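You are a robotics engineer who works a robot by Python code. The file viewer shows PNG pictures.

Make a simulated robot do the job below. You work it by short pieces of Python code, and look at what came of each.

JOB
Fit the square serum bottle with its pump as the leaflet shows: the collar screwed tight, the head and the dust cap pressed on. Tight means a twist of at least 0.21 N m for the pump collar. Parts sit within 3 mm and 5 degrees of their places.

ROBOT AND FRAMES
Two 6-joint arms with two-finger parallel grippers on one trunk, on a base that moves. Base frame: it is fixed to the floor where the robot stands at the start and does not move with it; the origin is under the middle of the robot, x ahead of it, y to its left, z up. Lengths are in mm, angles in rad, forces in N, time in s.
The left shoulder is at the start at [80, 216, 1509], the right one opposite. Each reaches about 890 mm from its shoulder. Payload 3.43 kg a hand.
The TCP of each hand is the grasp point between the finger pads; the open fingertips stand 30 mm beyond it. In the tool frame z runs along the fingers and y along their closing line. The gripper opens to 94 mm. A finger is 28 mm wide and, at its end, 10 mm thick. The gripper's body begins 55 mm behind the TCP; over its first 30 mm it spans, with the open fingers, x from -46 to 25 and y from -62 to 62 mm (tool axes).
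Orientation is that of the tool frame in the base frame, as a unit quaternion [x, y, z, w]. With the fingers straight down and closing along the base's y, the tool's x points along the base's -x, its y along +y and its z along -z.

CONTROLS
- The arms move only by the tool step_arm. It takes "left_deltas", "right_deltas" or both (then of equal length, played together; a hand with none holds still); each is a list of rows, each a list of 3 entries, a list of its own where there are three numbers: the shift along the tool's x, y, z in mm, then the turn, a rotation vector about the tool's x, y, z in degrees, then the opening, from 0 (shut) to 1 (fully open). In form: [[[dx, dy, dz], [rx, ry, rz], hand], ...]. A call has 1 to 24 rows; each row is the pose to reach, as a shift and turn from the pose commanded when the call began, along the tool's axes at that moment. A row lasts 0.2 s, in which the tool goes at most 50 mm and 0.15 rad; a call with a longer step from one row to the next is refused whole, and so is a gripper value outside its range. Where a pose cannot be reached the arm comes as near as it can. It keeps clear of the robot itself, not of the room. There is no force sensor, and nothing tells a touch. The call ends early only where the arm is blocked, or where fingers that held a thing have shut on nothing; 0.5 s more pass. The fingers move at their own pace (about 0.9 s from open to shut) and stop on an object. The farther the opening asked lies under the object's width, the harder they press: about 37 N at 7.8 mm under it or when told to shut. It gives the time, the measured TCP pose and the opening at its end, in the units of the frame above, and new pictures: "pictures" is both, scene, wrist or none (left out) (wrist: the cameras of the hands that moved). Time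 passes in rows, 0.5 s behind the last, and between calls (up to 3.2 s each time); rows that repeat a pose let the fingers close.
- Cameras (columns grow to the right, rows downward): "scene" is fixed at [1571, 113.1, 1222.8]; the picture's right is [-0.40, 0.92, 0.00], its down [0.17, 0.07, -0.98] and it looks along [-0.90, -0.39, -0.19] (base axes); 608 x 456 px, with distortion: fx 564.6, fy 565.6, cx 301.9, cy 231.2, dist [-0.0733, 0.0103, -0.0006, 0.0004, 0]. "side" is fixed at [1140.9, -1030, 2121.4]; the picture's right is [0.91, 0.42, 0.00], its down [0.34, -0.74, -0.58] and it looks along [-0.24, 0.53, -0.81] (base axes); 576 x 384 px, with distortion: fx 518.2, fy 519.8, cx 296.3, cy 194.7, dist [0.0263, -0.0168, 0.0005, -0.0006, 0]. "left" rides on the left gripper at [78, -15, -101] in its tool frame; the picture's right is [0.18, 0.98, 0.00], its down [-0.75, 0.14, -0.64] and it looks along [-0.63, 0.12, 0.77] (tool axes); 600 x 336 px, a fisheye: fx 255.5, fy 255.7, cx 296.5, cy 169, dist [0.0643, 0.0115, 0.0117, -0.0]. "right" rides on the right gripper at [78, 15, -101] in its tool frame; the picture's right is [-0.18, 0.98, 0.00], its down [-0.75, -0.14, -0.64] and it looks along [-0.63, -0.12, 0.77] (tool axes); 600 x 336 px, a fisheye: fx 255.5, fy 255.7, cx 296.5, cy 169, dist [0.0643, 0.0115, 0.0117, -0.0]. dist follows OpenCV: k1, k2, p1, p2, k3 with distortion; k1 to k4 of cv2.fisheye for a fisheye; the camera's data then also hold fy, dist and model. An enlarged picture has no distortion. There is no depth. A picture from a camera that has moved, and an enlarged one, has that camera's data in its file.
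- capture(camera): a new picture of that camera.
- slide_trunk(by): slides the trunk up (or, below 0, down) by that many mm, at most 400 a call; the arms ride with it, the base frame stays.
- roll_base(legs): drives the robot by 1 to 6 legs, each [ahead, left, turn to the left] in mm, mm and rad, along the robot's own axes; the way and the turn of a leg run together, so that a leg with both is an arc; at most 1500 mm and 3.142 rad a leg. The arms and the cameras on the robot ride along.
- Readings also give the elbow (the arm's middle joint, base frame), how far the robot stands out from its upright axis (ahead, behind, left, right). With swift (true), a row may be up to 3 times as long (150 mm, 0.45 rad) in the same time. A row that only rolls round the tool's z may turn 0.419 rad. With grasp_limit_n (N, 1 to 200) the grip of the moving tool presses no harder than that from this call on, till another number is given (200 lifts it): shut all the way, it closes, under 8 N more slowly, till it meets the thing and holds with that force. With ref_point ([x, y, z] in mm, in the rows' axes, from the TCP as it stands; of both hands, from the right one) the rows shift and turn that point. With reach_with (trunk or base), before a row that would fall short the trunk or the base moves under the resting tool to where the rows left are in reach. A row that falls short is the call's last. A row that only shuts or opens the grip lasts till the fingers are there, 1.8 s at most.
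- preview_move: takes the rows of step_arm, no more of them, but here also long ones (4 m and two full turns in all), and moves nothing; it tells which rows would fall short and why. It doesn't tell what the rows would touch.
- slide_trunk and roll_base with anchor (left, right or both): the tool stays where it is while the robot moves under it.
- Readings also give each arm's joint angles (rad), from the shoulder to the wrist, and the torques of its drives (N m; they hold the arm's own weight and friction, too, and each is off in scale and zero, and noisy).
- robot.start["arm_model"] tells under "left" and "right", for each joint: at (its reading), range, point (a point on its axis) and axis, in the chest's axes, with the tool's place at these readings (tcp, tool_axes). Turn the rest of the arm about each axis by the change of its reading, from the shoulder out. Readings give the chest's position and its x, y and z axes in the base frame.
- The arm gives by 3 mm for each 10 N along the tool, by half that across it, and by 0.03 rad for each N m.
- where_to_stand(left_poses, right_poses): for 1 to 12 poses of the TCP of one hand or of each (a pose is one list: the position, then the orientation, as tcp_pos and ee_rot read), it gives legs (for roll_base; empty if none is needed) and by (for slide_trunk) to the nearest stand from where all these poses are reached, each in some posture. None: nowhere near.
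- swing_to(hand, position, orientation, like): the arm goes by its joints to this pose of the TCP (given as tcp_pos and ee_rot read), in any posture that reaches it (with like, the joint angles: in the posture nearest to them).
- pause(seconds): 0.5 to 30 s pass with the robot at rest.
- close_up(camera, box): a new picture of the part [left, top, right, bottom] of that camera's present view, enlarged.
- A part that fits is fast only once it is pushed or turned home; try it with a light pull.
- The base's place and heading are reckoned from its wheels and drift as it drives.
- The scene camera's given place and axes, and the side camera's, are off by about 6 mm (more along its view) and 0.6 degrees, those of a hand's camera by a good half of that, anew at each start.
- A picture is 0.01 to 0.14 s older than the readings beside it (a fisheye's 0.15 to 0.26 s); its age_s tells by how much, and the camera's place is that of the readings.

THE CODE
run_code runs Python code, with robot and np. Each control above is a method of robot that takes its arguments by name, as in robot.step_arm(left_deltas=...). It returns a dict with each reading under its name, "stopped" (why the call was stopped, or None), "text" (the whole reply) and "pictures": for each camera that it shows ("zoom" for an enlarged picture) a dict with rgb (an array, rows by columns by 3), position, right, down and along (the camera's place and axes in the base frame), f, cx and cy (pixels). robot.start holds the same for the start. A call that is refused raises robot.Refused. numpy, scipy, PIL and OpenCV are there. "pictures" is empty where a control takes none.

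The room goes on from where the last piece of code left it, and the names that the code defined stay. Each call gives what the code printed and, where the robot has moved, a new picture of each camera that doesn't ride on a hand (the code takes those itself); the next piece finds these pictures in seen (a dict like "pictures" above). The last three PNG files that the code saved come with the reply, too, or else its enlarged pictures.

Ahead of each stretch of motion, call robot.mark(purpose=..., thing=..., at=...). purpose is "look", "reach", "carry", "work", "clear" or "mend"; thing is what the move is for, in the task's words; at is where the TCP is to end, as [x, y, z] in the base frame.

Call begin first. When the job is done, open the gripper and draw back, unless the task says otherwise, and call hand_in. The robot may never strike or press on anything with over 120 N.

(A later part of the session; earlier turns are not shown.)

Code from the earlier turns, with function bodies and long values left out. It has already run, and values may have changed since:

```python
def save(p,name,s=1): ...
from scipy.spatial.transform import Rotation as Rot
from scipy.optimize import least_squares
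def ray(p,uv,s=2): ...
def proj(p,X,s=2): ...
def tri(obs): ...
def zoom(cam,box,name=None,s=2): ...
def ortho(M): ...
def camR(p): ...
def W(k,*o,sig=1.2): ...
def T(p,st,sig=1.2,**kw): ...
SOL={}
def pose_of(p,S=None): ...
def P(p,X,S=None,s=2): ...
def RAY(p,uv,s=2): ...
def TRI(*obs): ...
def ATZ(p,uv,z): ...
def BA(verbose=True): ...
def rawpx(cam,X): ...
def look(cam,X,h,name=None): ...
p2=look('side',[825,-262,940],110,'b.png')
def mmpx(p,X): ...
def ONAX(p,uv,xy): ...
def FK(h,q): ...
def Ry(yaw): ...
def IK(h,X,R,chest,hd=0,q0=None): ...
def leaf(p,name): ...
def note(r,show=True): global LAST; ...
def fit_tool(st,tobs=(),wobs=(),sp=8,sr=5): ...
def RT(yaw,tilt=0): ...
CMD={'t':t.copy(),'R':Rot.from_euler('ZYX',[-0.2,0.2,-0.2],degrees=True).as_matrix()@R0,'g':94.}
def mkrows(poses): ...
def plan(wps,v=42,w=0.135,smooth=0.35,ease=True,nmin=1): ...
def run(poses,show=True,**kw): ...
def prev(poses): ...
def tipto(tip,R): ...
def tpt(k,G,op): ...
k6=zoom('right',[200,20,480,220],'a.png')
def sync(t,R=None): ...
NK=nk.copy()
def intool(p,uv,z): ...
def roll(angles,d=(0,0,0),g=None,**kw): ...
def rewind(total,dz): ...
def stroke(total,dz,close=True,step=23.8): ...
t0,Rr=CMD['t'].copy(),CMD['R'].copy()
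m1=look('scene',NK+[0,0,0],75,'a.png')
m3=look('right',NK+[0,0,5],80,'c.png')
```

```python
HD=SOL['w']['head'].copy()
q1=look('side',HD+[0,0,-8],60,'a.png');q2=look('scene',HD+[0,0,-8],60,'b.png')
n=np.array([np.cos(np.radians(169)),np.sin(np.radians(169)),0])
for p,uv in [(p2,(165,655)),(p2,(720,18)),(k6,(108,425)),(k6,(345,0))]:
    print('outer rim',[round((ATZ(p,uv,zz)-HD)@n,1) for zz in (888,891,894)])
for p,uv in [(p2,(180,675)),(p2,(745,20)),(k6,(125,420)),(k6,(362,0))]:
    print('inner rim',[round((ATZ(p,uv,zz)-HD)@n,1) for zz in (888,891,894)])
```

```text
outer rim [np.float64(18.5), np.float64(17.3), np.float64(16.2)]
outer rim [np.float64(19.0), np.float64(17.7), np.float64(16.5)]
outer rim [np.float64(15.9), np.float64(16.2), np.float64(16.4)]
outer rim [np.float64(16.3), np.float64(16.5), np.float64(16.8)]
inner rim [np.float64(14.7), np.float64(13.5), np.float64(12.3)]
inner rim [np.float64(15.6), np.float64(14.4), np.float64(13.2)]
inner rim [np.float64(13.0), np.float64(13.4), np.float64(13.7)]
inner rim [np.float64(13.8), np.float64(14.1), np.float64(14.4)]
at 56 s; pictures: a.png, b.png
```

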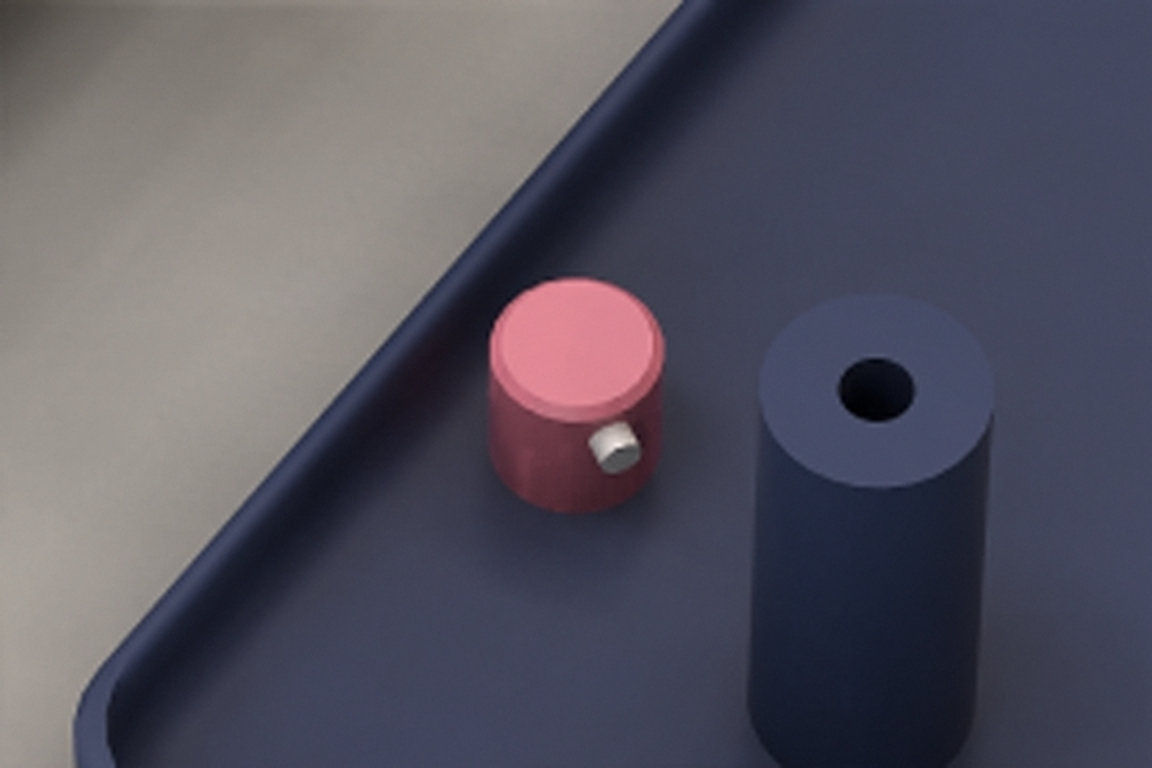

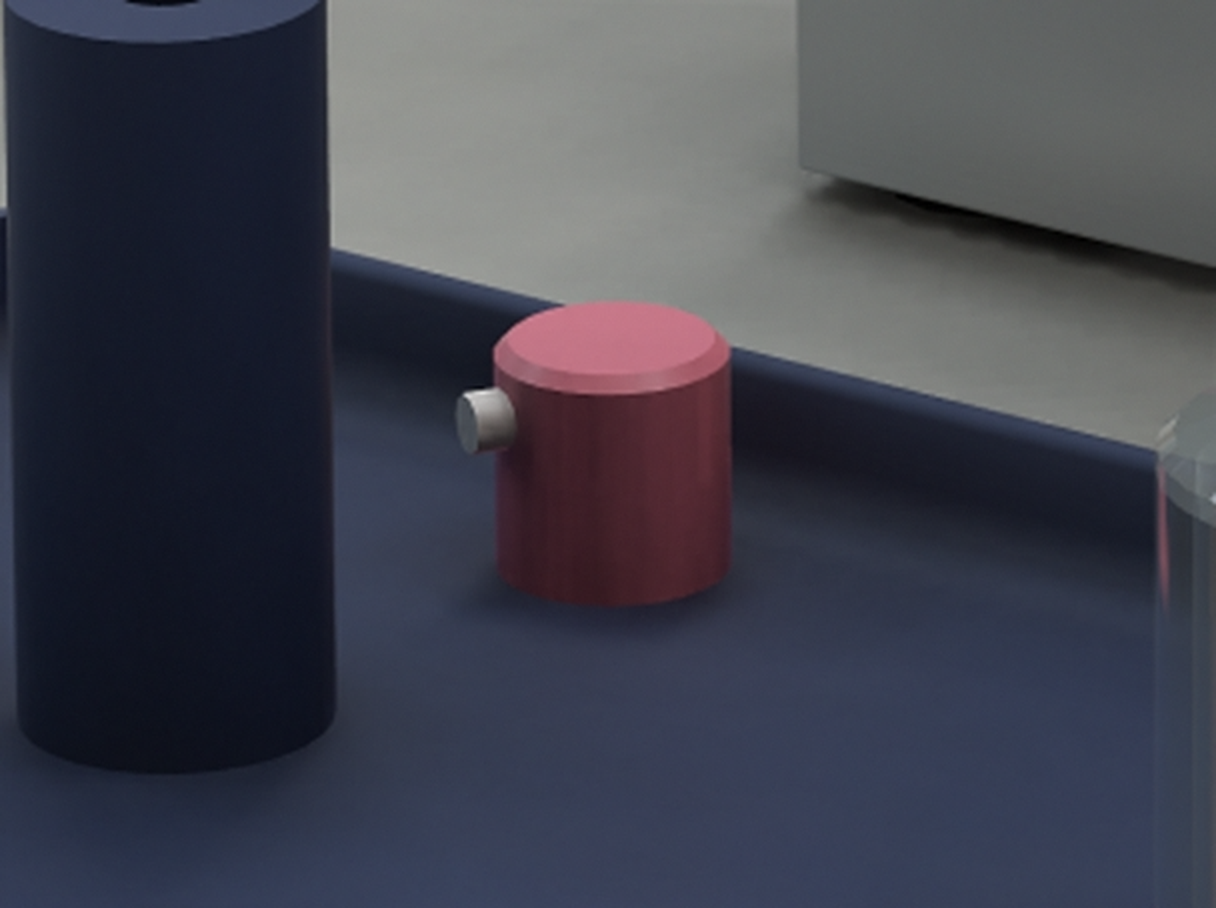

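```python
H,_=TRI((q2,(612,338)),(q1,(577,342)));N,e=TRI((q2,(466,422)),(q1,(620,454)));print(H,N,e,np.degrees(np.arctan2(*(N-H)[1::-1])))
Rh=RT(-196)
GH=np.r_[(HD+6.5*Rh[:,0])[:2],916.5];print(GH)
t0,Rr=CMD['t'].copy(),CMD['R'].copy()
robot.mark(purpose='clear',thing='collar',at=(t0+[0,0,50]).round(1).tolist())
r=run([(t0+[0,0,2.5],Rr,0),(t0+[0,0,2.5],Rr,42)])
robot.mark(purpose='reach',thing='head',at=GH.round(1).tolist())
ps=plan([(t0+[0,0,40],RT(-171),42),(t0+[40,-8,56],RT(-179),40),([GH[0]-15,GH[1]+4,1030],RT(-193),27),([GH[0],GH[1],1005],Rh,27)],v=40,smooth=.3)
prev(ps)
r=run(ps)
m1=look('scene',NK+[0,0,0],75,'a.png');m2=look('side',NK+[0,0,-10],90,'b.png')
```

```text
[ 804.04 -255.29  899.39] [ 811.69 -262.43  895.1 ] [0.11, 0.11] -43.02506598911775
[ 810.038 -257.263  916.5  ]
28 t 56.9 stopped None tcp [685.5, -222.7, 1007.5] ypr [-168.86    0.11    0.01] op 42.2 
  q [0.949, 0.365, 0.0, 1.415, 0.002, -1.778, 2.0] tau [0.43, 15.05, 0.7, 5.78, -0.17, 0.02, -0.07] chest [322.6, 384.7, 1507.8]
  cmd [ 683.92 -220.24 1006.27] read-cmd [ 1.58 -2.46  1.23]
7 every row is in reach
29 t 58.7 stopped None tcp [809.8, -259.3, 1004.7] ypr [164.02  -0.11   0.02] op 28.5 
  q [0.812, 0.756, 0.0, 0.75, 0.002, -1.508, 2.611] tau [0.79, 19.23, 0.99, 6.12, -0.15, -0.07, -0.15] chest [323.0, 384.3, 1507.9]
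  cmd [ 810.04 -257.26 1005.  ] read-cmd [-0.24 -2.04 -0.3 ]
at 59 s; pictures: scene, side, a.png, b.png
```

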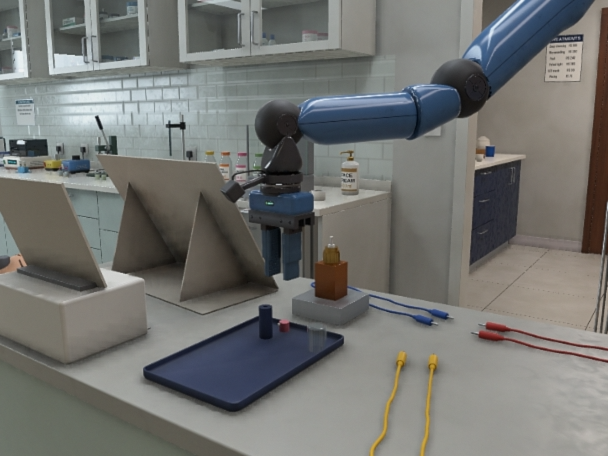

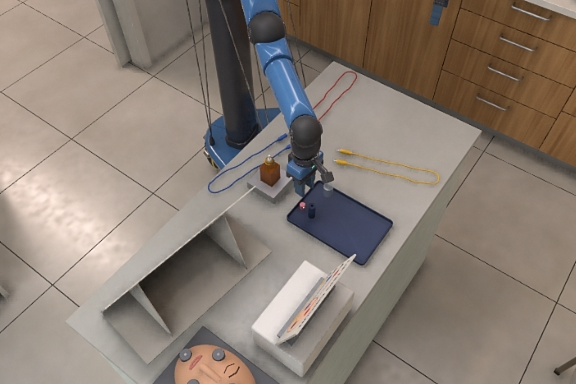

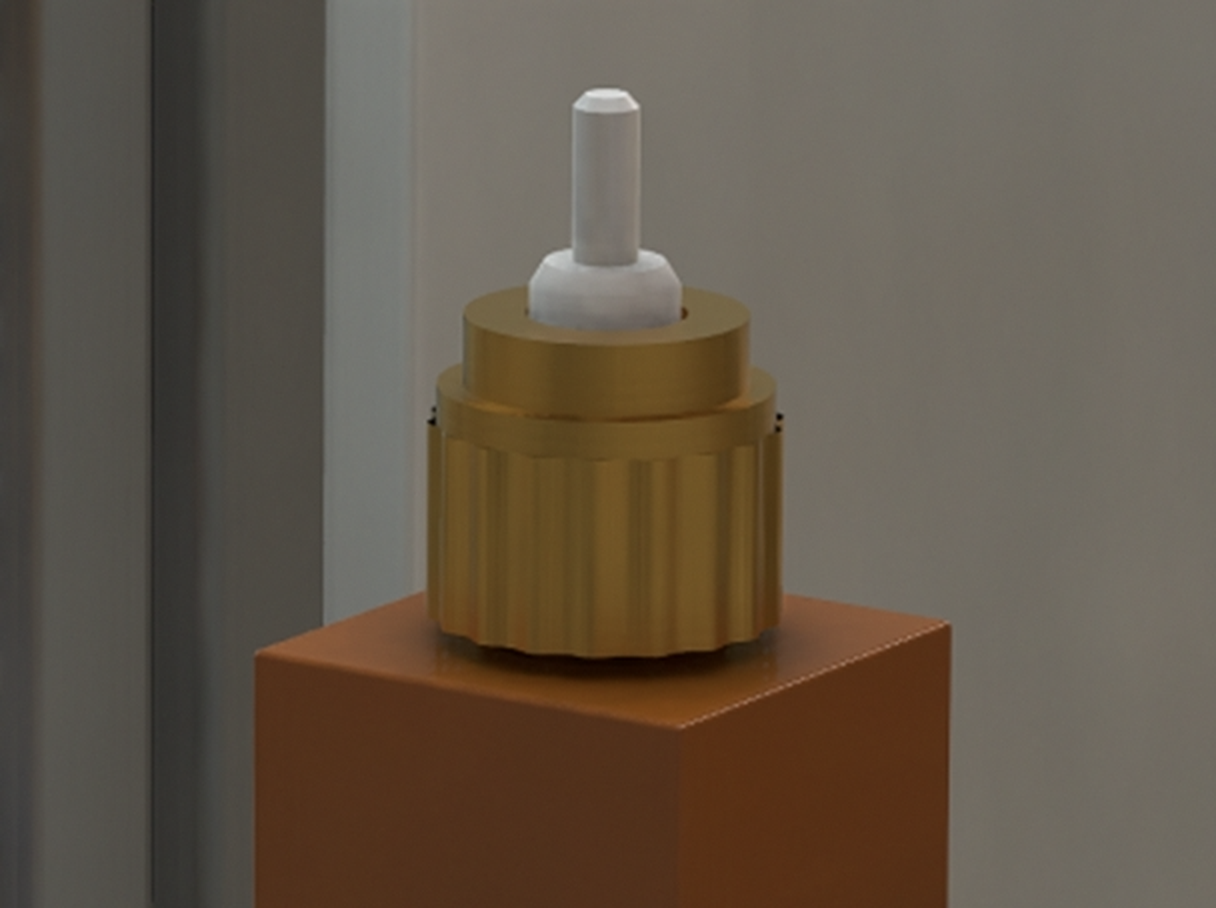

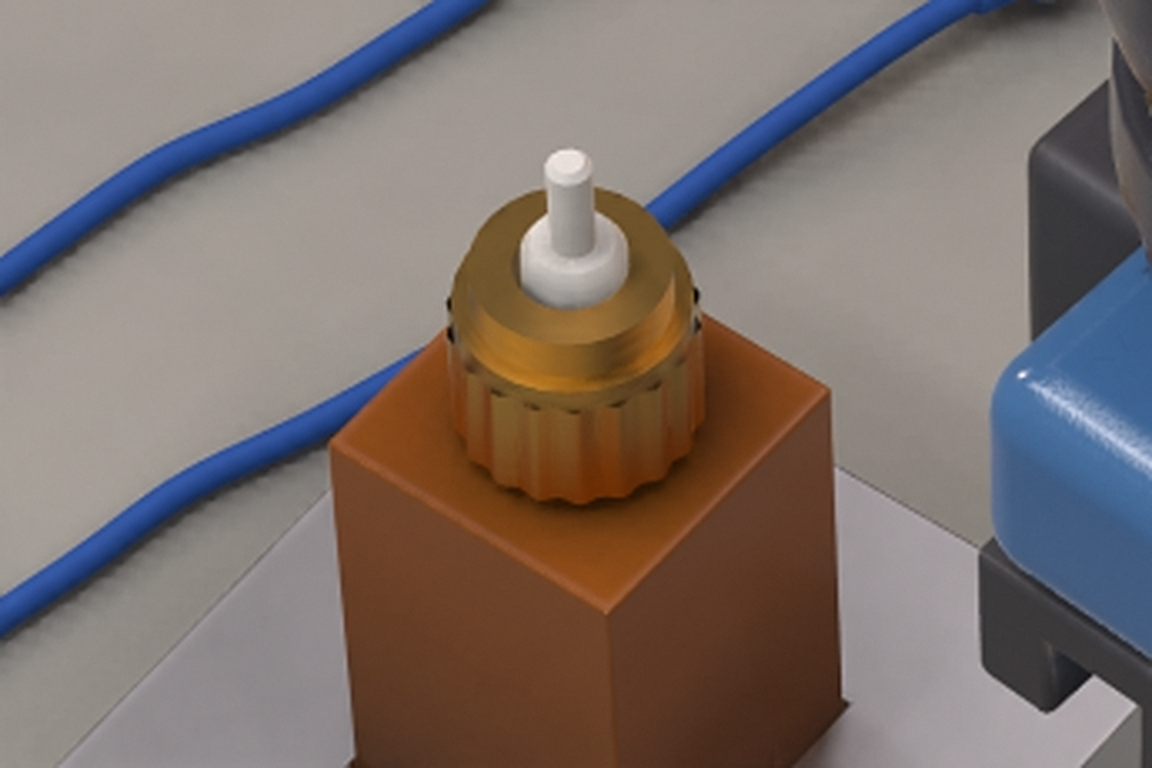

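```python
STEM,e=TRI((m1,(606,93)),(m2,(568,162)));print(STEM,e)
fr,_=TRI((m1,(255,654)),(m2,(607,612)));fl,_=TRI((m1,(680,728)),(m2,(831,389)));nr=ATZ(m2,(330,442),(fr[2]+fl[2])/2)
print(fr,fl,nr,np.degrees(np.arctan2(*(fl-fr)[1::-1]))+90,np.degrees(np.arctan2(*(nr-fr)[1::-1])))
r=note(robot.slide_trunk(by=-72));CMD['t']=CMD['t']+[0,0,-72]
k7=look('scene',CMD['t']+[0,0,12],140,'a.png');k8=look('side',CMD['t']+[0,0,15],130,'b.png');k9=look('right',HD,80,'c.png')
```

```text
[ 684.97 -220.26 1018.32] [0.18, 0.18]
[ 700.23 -244.85  972.17] [ 709.22 -204.33  972.27] [ 660.02 -236.04  972.22] 167.49065722329541 167.641791325176
30 t 60.2 stopped None tcp [810.8, -258.4, 935.3] ypr [164.13   0.     0.  ] op 28.5 
  q [0.813, 0.754, 0.0, 0.754, 0.002, -1.508, 2.609] tau [1.34, 19.27, 0.9, 5.83, -0.16, 0.08, -0.16] chest [323.2, 383.1, 1435.8]
at 60 s; pictures: scene, side, a.png, b.png, c.png
```

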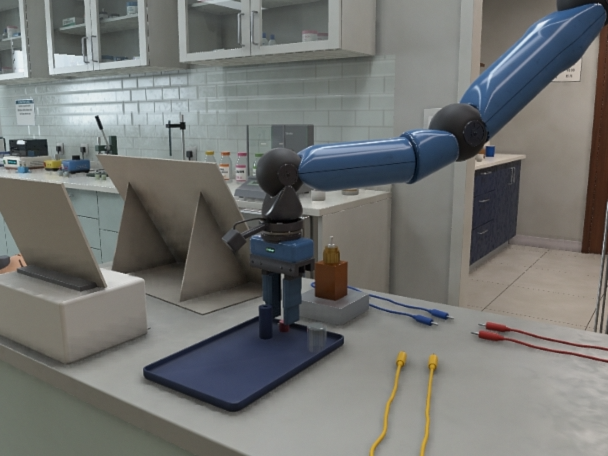

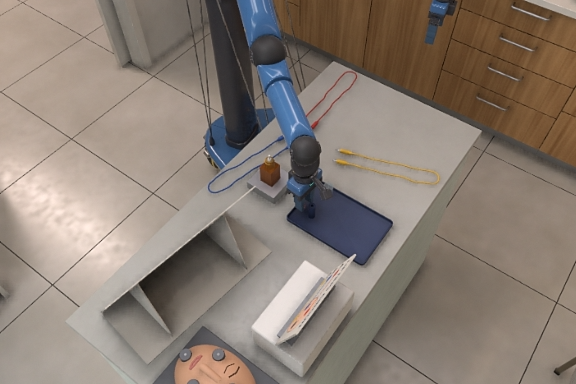

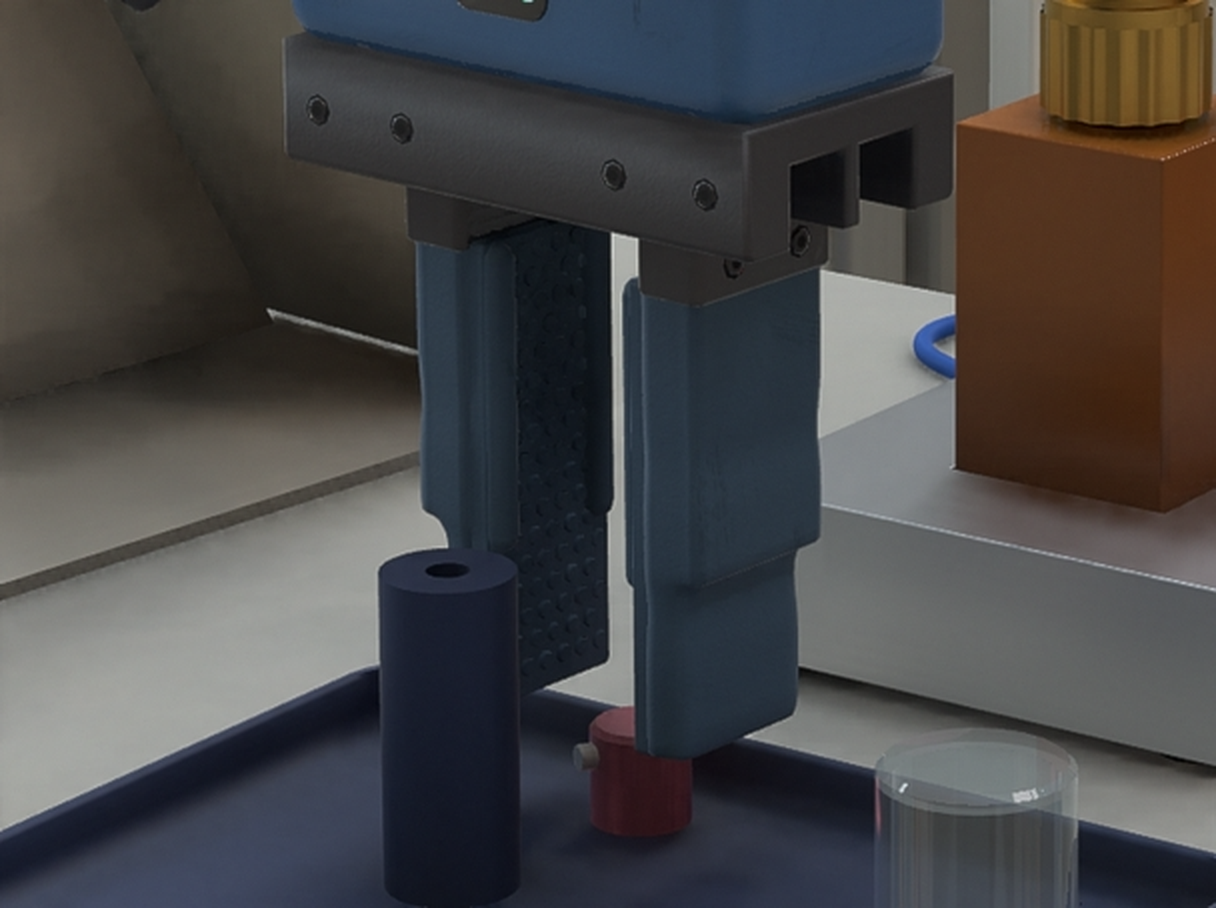

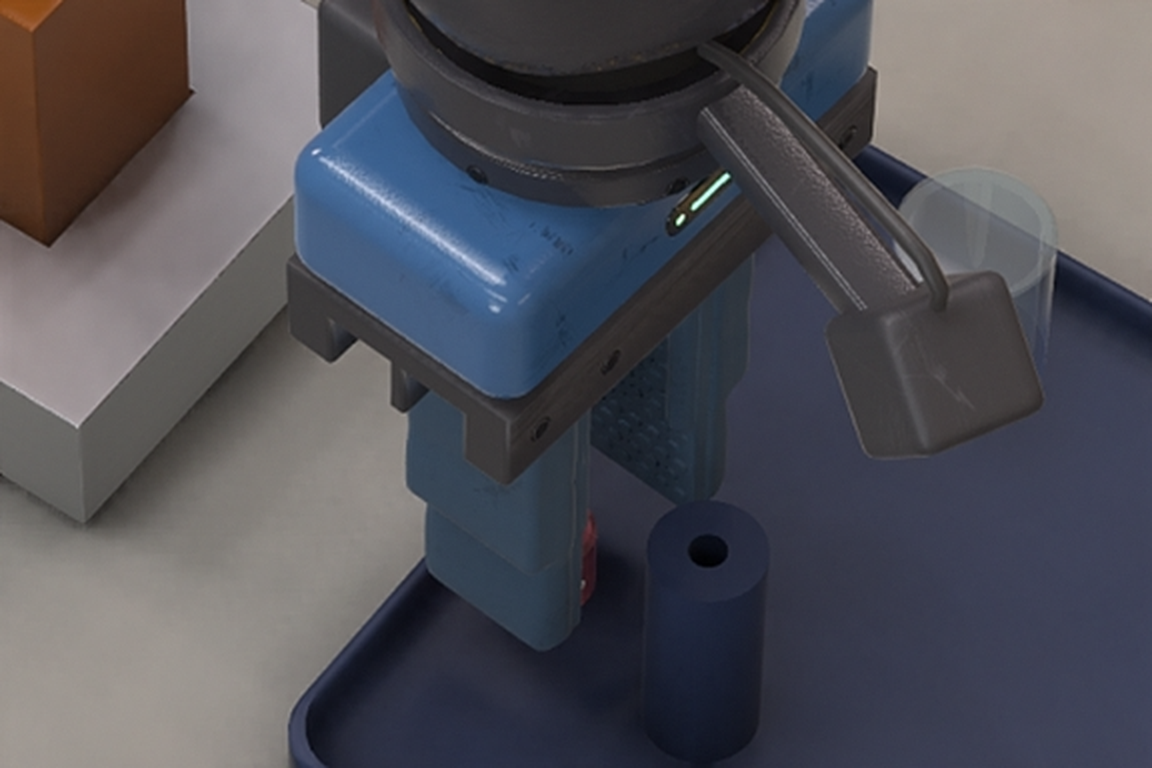

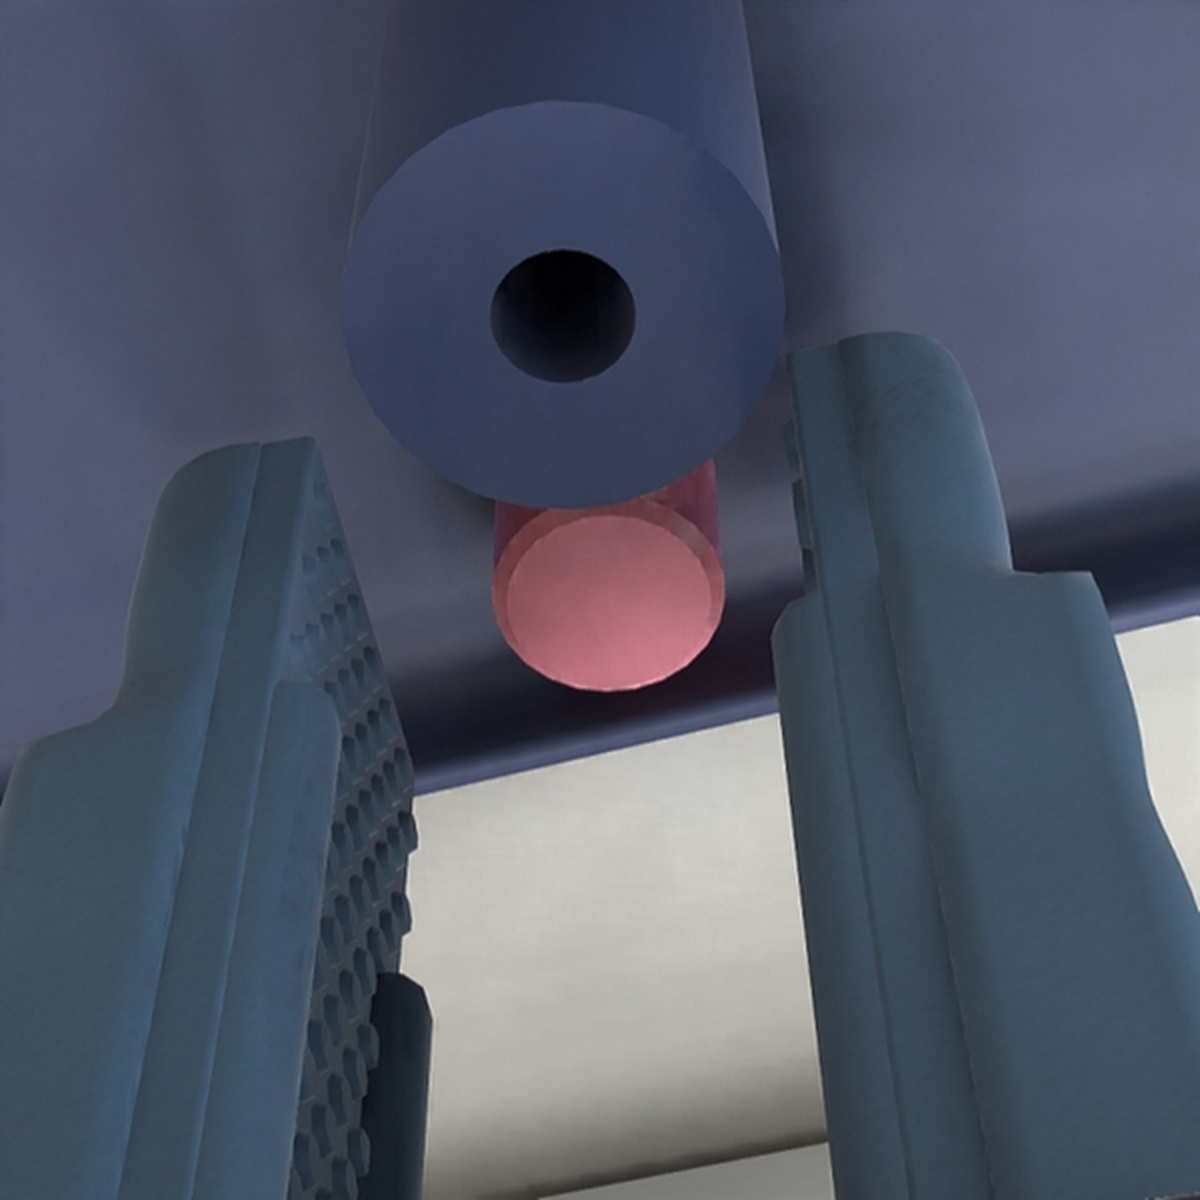

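```python
HD=np.array([803.95,-255.35,899.3])
TO=[(k7,dict(bpp=(318,110),app=(401,128),apm=(613,175),bpm=(705,194),smm=(800,241),fmp=(607,661),fpm=(636,750))),(k8,dict(bpp=(541,430),app=(611,361),rpp=(509,485)))]
t,R=fit_tool('R30',TO);print('head in tool',R.T@(HD-t),P(k9,HD),P(k9,SOL['w']['stand']))
sync(t,R)
Rh=RT(-196);GH=np.r_[(HD+7*Rh[:,0])[:2],917];print(GH-t)
```

```text
true [ 808.93 -256.4   933.97] ypr [164.     0.02  -0.09] off [-1.87  2.   -1.33  1.42 -0.8  -2.16] res [-0.4 -0.2  0.  -0.   0.5 -0.4  0.   0.3  0.4  0.1 -0.  -0.4 -0.2  0.
  0.4 -1.1  0.7  0.2 -1.   1.6]
head in tool [-5.084  0.42  34.665] [610.176 600.674] [565.763 314.44 ]
[  1.753  -0.883 -16.968]
at 60 s; pictures: none, as the robot has not moved
```

```python
r=run([(np.r_[GH[:2],zz],Rh,24) for zz in (928,920,917)])
k7=look('scene',CMD['t']+[0,0,15],140,'a.png');k8=look('side',CMD['t']+[0,0,15],130,'b.png');k9=look('right',HD,70,'c.png')
```

```text
31 t 61.3 stopped None tcp [811.8, -258.6, 916.6] ypr [164.13   0.     0.  ] op 24.3 
  q [0.812, 0.785, 0.0, 0.639, 0.002, -1.424, 2.609] tau [0.37, 20.37, 0.53, 5.81, -0.15, 0.11, -0.08] chest [322.8, 383.2, 1435.8]
  cmd [ 810.68 -257.28  917.  ] read-cmd [ 1.12 -1.32 -0.4 ]
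at 61 s; pictures: scene, side, a.png, b.png, c.png
```

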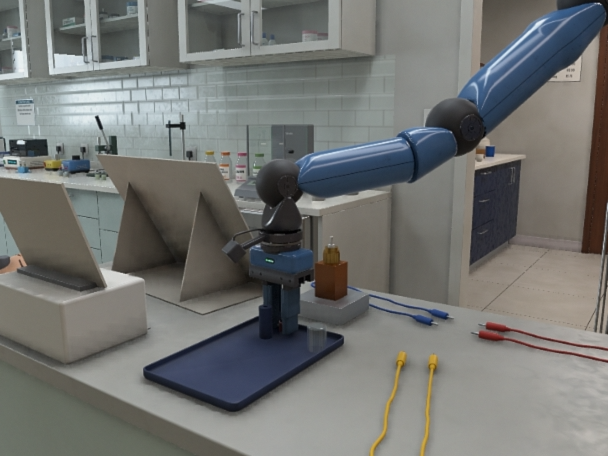

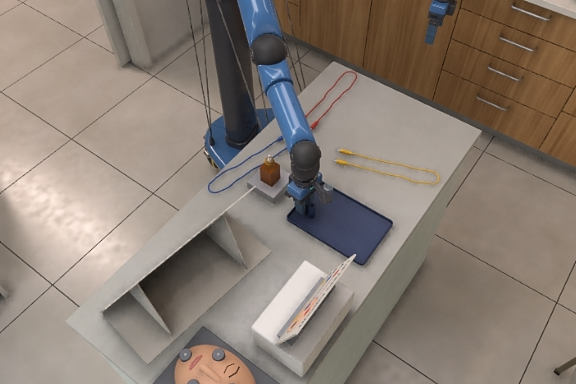

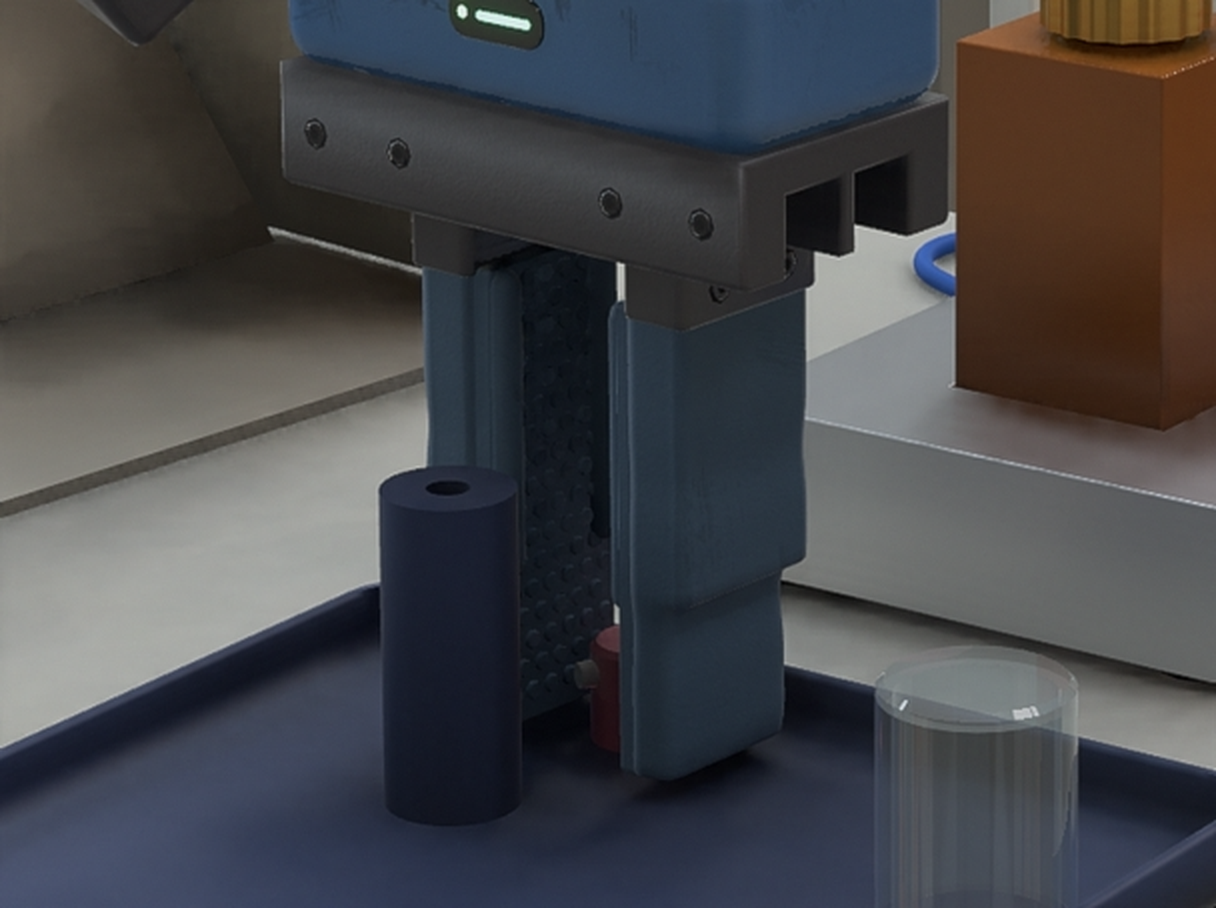

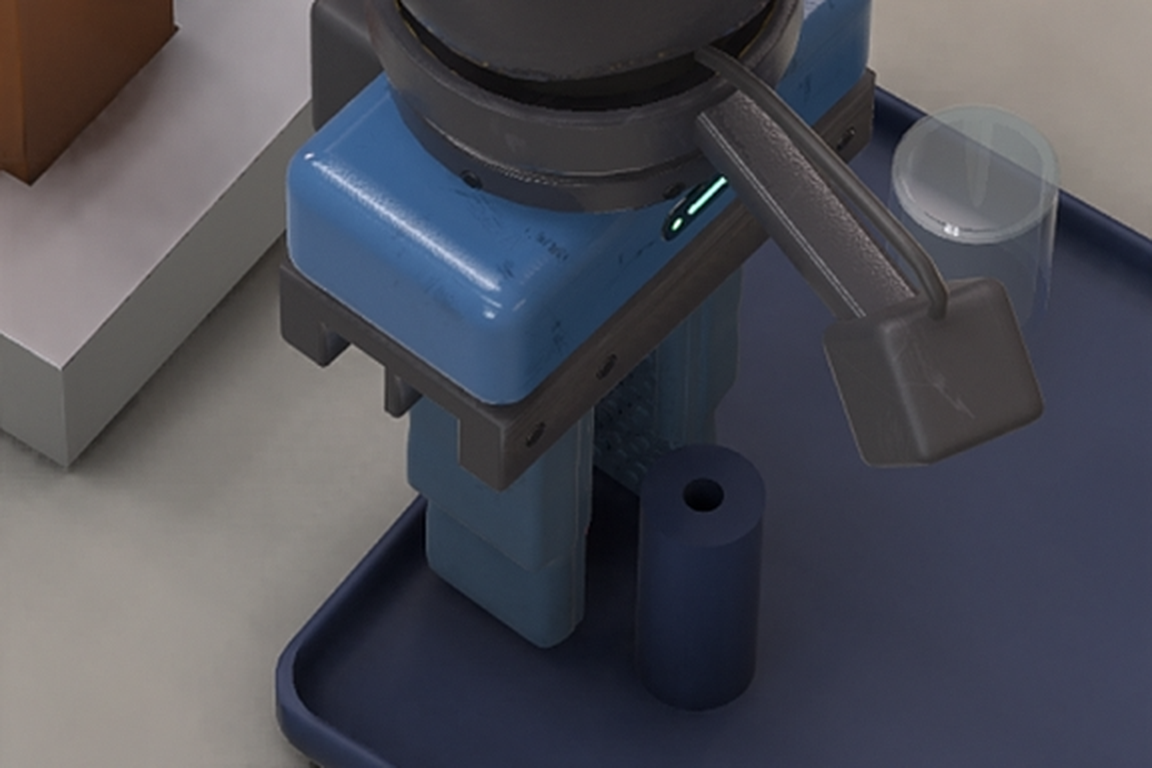

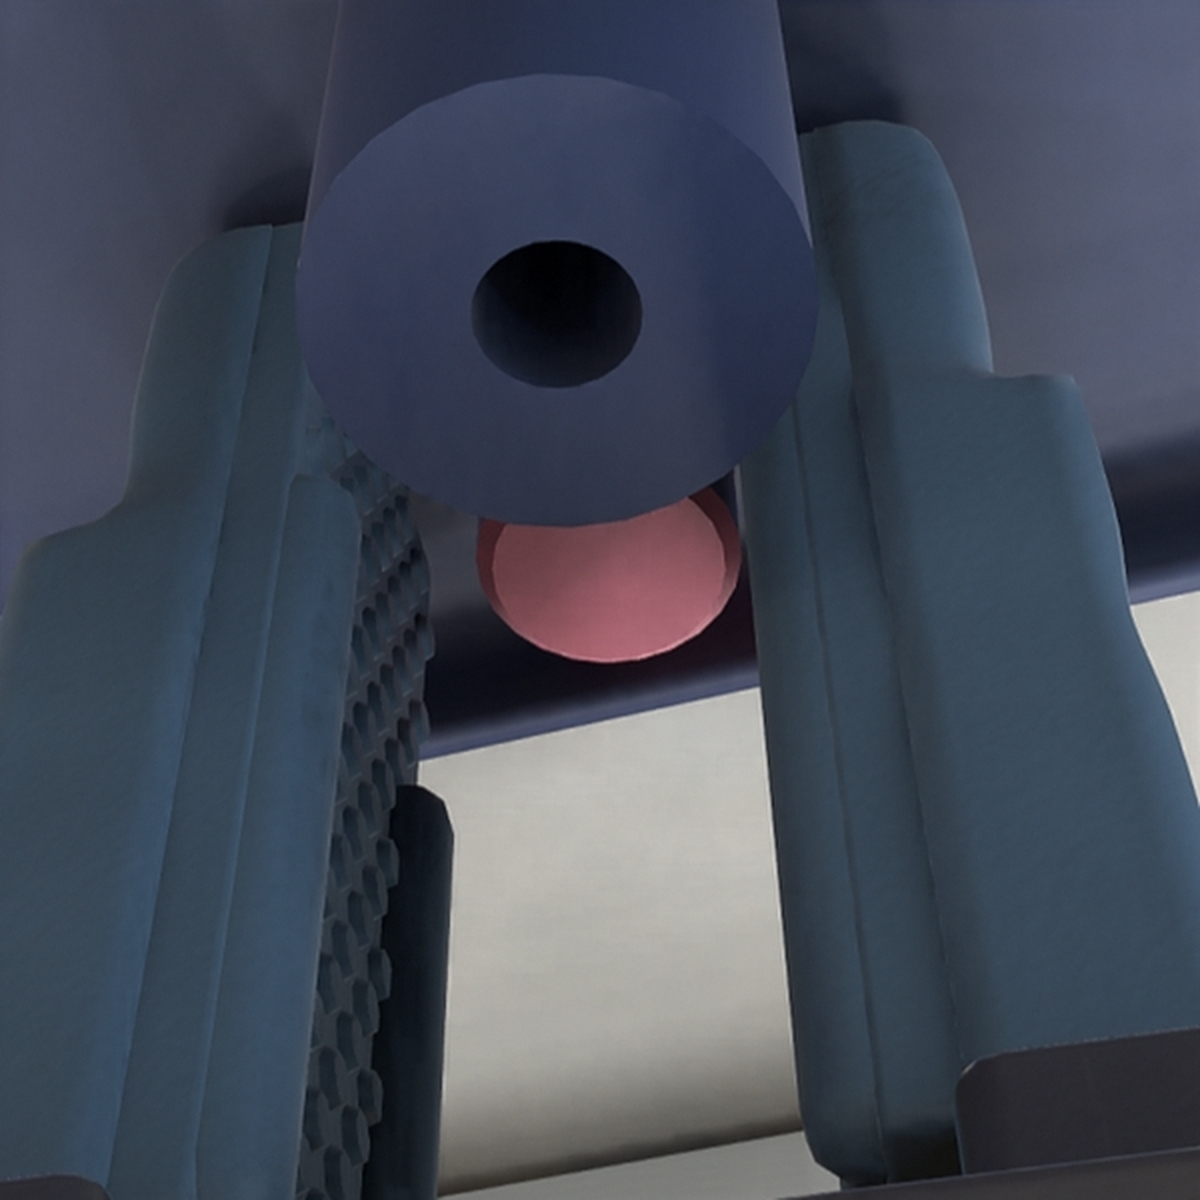

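```python
TO=[(k7,dict(bpp=(315,133),app=(398,153),apm=(609,203),bpm=(701,224),fpm=(622,767))),(k8,dict(bpp=(536,433),app=(607,365),bpm=(849,136),rpp=(502,491)))]
t,R=fit_tool('R31',TO);ht0=R.T@(HD-t);print('head in tool',ht0)
sync(t,R)
r=run([(t,R,0)],grasp_limit_n=30)
robot.mark(purpose='carry',thing='head',at=[678.5,-222,1043])
r=note(robot.slide_trunk(by=72));CMD['t']=CMD['t']+[0,0,72]
k7=look('scene',CMD['t']+[0,0,15],140,'a.png');k8=look('side',CMD['t']+[0,0,15],130,'b.png');k9=look('right',CMD['t']+R@ht0+[2,-2,-5],40,'c.png')
```

```text
true [ 810.02 -256.53  917.51] ypr [163.8   -0.06  -0.08] off [-1.78  2.07  0.91  1.62  0.65 -5.67] res [ 0.5 -0.2  0.6 -0.5  0.6 -0.5 -0.2 -0.2  0.   0.4  0.7 -0.   0.8  0.1
 -1.4  1.3  0.2  0.7]
head in tool [-6.141  0.589 18.218]
32 t 62.3 stopped None tcp [812.6, -258.4, 917.4] ypr [164.13  -0.11   0.02] op 14.7 
  q [0.812, 0.791, 0.0, 0.628, 0.002, -1.421, 2.609] tau [0.65, 20.77, 0.6, 5.73, -0.22, 0.16, -0.12] chest [322.9, 383.2, 1435.8]
  cmd [ 810.02 -256.53  917.51] read-cmd [ 2.58 -1.87 -0.11]
33 t 63.7 stopped None tcp [811.1, -259.9, 988.5] ypr [164.13  -0.11   0.02] op 14.7 
  q [0.812, 0.789, 0.0, 0.63, 0.002, -1.421, 2.609] tau [0.54, 19.55, 1.21, 6.05, -0.19, 0.04, -0.09] chest [323.8, 383.5, 1508.1]
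at 64 s; pictures: scene, side, a.png, b.png, c.png
```

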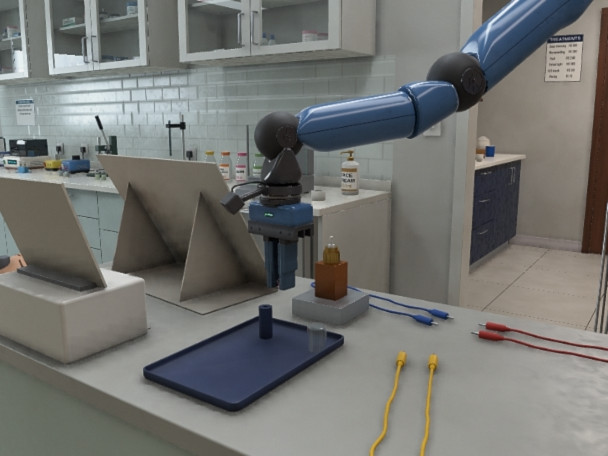

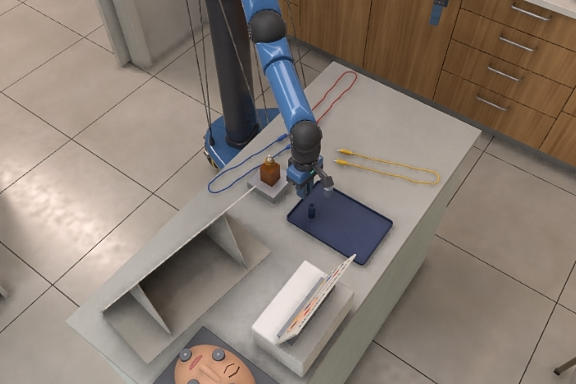

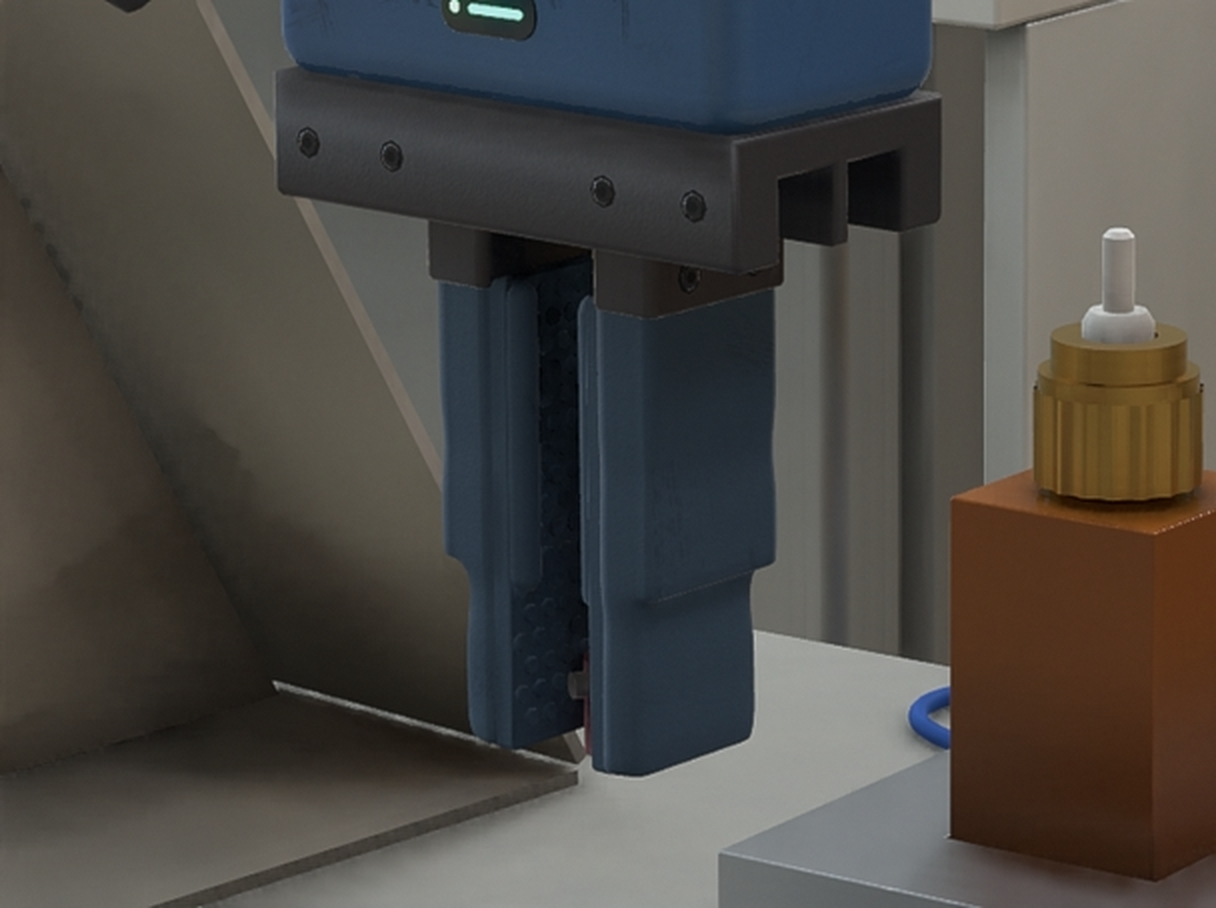

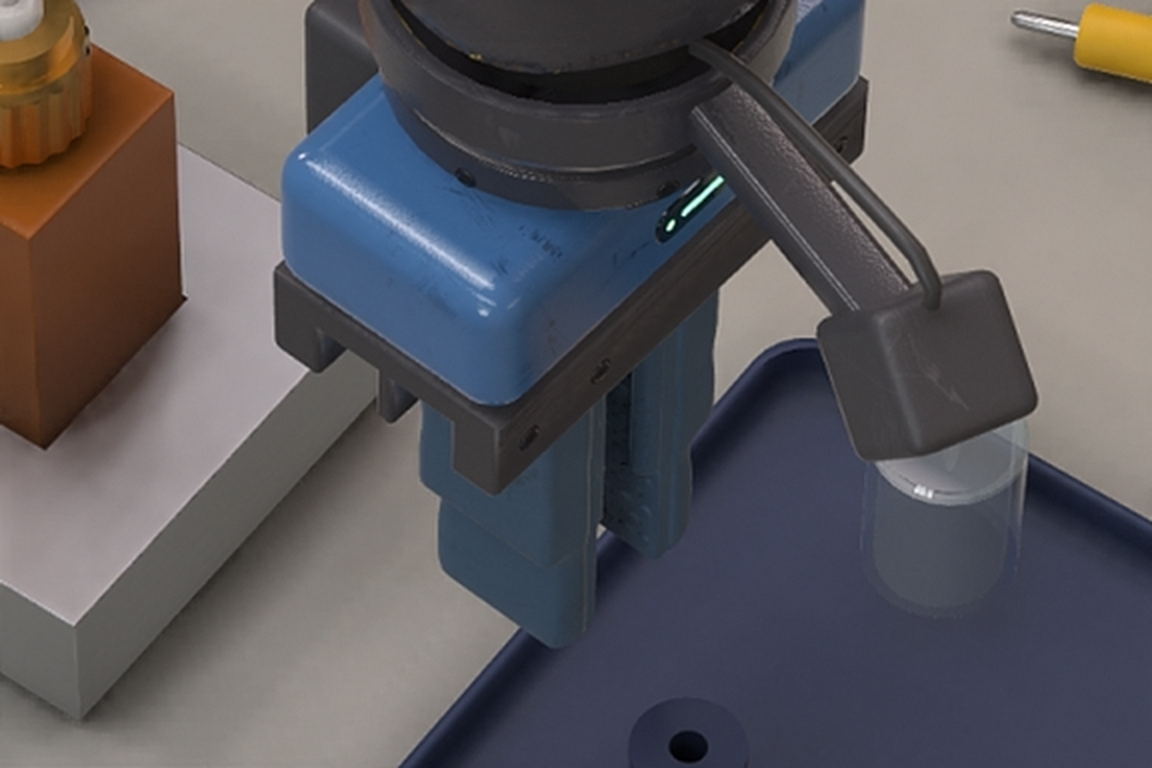

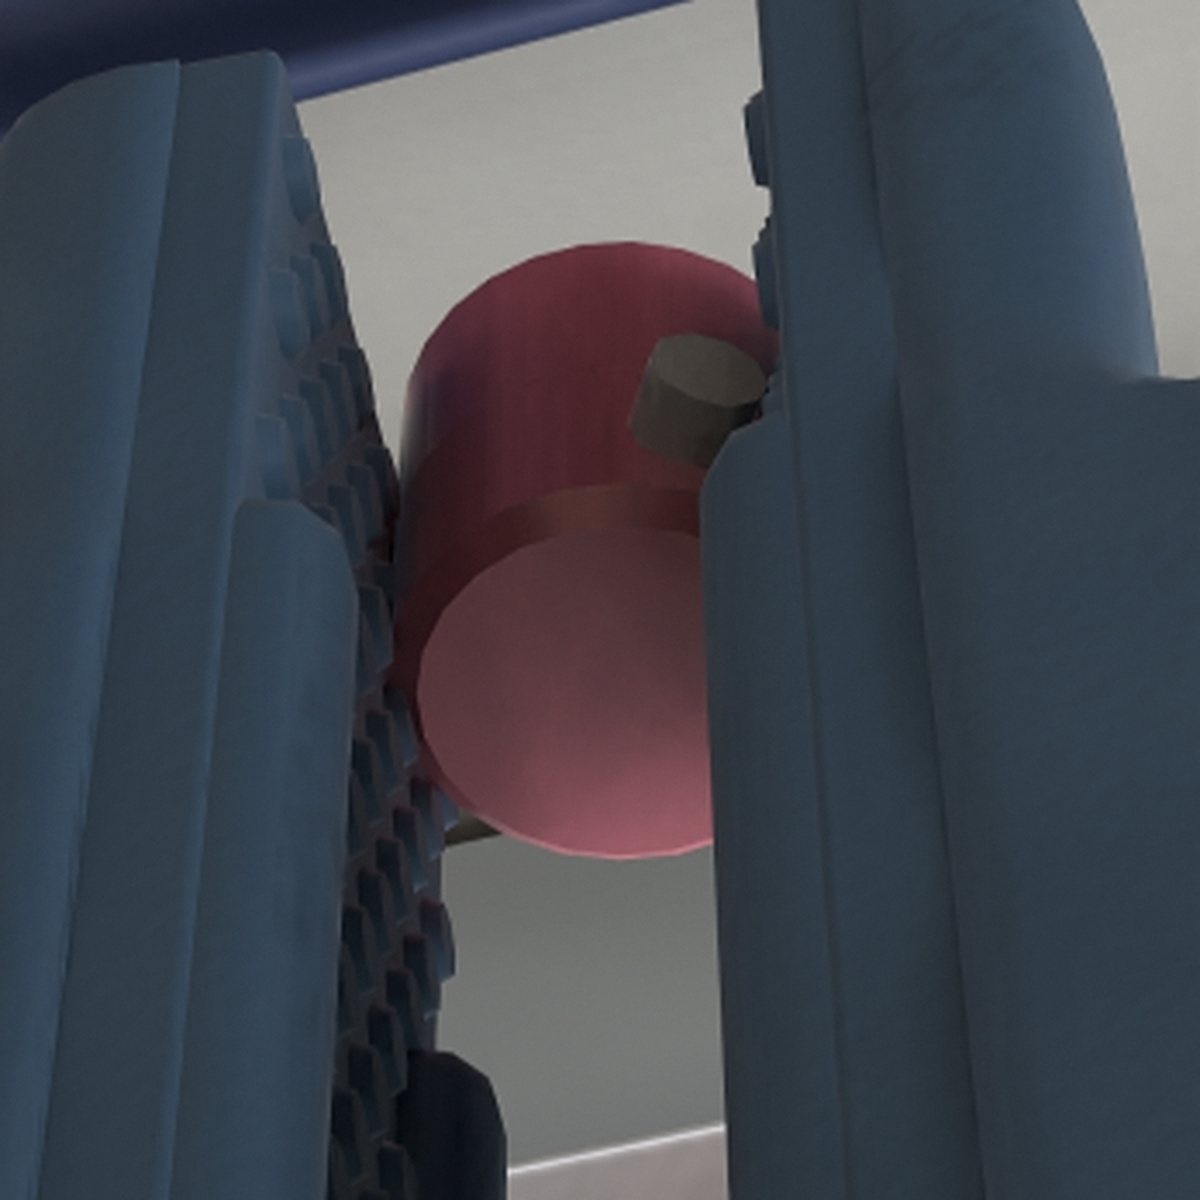

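```python
def circ(Ps):
    Ps=np.array(Ps)[:,:2];s=least_squares(lambda x:np.linalg.norm(Ps-x[:2],axis=1)-x[2],[*Ps.mean(0),7]);return s.x.round(2),s.fun.round(2)
for zt in (17.5,18.2,19):
    c,e=circ([intool(k9,uv,zt) for uv in [(418,690),(445,605),(520,548),(630,526),(695,537),(450,778),(530,838),(625,857),(705,845)]])
    nz=intool(k9,(710,369),zt+4.3);print(zt,c,nz,np.degrees(np.arctan2(nz[1]-c[1],nz[0]-c[0])),np.linalg.norm(nz[:2]-c[:2]))
    print('  bottom',[round(np.linalg.norm(intool(k9,uv,zt+16)[:2]-c[:2]),2) for uv in [(620,240),(470,297),(750,280),(415,370)]])
TO=[(k7,dict(bpp=(308,142),app=(391,156),apm=(602,191),bpm=(693,206),fpm=(592,767),fpp=(511,749))),(k8,dict(bpp=(529,438),app=(601,371),rpp=(496,496)))]
t,R=fit_tool('R33',TO);print(P(k7,t+R@intool(k9,(710,369),22.5)))
```

```text
17.5 [-6.12 -0.23  7.07] [ 3.551  4.488 21.8  ] 26.00472508630953 10.759901659807397
  bottom [np.float64(8.22), np.float64(8.0), np.float64(8.0), np.float64(7.98)]
18.2 [-6.65 -0.32  7.11] [ 3.098  4.427 22.5  ] 25.967161440459584 10.842280414732619
  bottom [np.float64(8.33), np.float64(8.09), np.float64(8.09), np.float64(8.05)]
19 [-7.25 -0.43  7.15] [ 2.58   4.358 23.3  ] 25.9716769018225 10.934420381533283
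  bottom [np.float64(8.45), np.float64(8.18), np.float64(8.2), np.float64(8.12)]
true [ 809.15 -257.52  988.45] ypr [164.07  -0.11  -0.09] off [-1.95  2.38 -0.05  1.79 -0.6  -1.11] res [-0.6  0.2 -0.4  0.   0.1  0.1  0.1  0.2 -0.2  0.3  0.3 -0.1  0.5 -0.8
 -0.3 -0.6 -0.5  0.5]
[575.54  691.002]
at 64 s; pictures: none, as the robot has not moved
```

```python
sync(t)
hb=np.array([-6.2,-0.15,33.6]);Rf=RT(13.7)
tg=STEM+[0,0,3.5]-Rf@hb;print(tg)
t0=CMD['t'].copy()
ps=plan([(t0+[-18,6,42],RT(-196+65),0),(t0+[-70,21,72],RT(-196+140),0),(tg+[8,-2,6],RT(6),0),(tg,Rf,0)],v=22,w=0.29,smooth=.5)
prev(ps);print([p[0].round(0).tolist() for p in ps])
r=run(ps,swift=True)
m1=look('scene',CMD['t']+[0,0,10],130,'a.png');m2=look('side',CMD['t']+[0,0,5],100,'b.png');m3=look('right',STEM+[0,0,0],70,'c.png')
```

```text
[ 678.911 -221.583 1055.42 ]
14 right hand would fall short: row 12, 13, 14 (row 12: joint 6 at its end (1 is at the shoulder); short by 5.0 mm and 2.443 rad; another posture of the arm reaches the last pose; with reach_with the robot looks for a place from which the rows are in reach)
[[807.0, -257.0, 994.0], [802.0, -255.0, 1005.0], [798.0, -254.0, 1016.0], [793.0, -252.0, 1026.0], [784.0, -249.0, 1034.0], [773.0, -246.0, 1041.0], [761.0, -243.0, 1048.0], [750.0, -240.0, 1054.0], [738.0, -236.0, 1059.0], [724.0, -233.0, 1061.0], [710.0, -229.0, 1061.0], [696.0, -226.0, 1061.0], [685.0, -223.0, 1058.0], [679.0, -222.0, 1055.0]]
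34 t 67.0 stopped None tcp [680.6, -223.2, 1055.9] ypr [14.25 -0.11 -0.01] op 14.7 
  q [0.958, 0.38, 0.0, 1.546, 0.0, -1.927, -1.204] tau [0.86, 14.86, 0.8, 5.46, -0.2, 0.08, -0.08] chest [323.7, 383.5, 1508.1]
  cmd [ 678.91 -221.58 1055.42] read-cmd [ 1.69 -1.62  0.48]
at 67 s; pictures: scene, side, a.png, b.png, c.png
```

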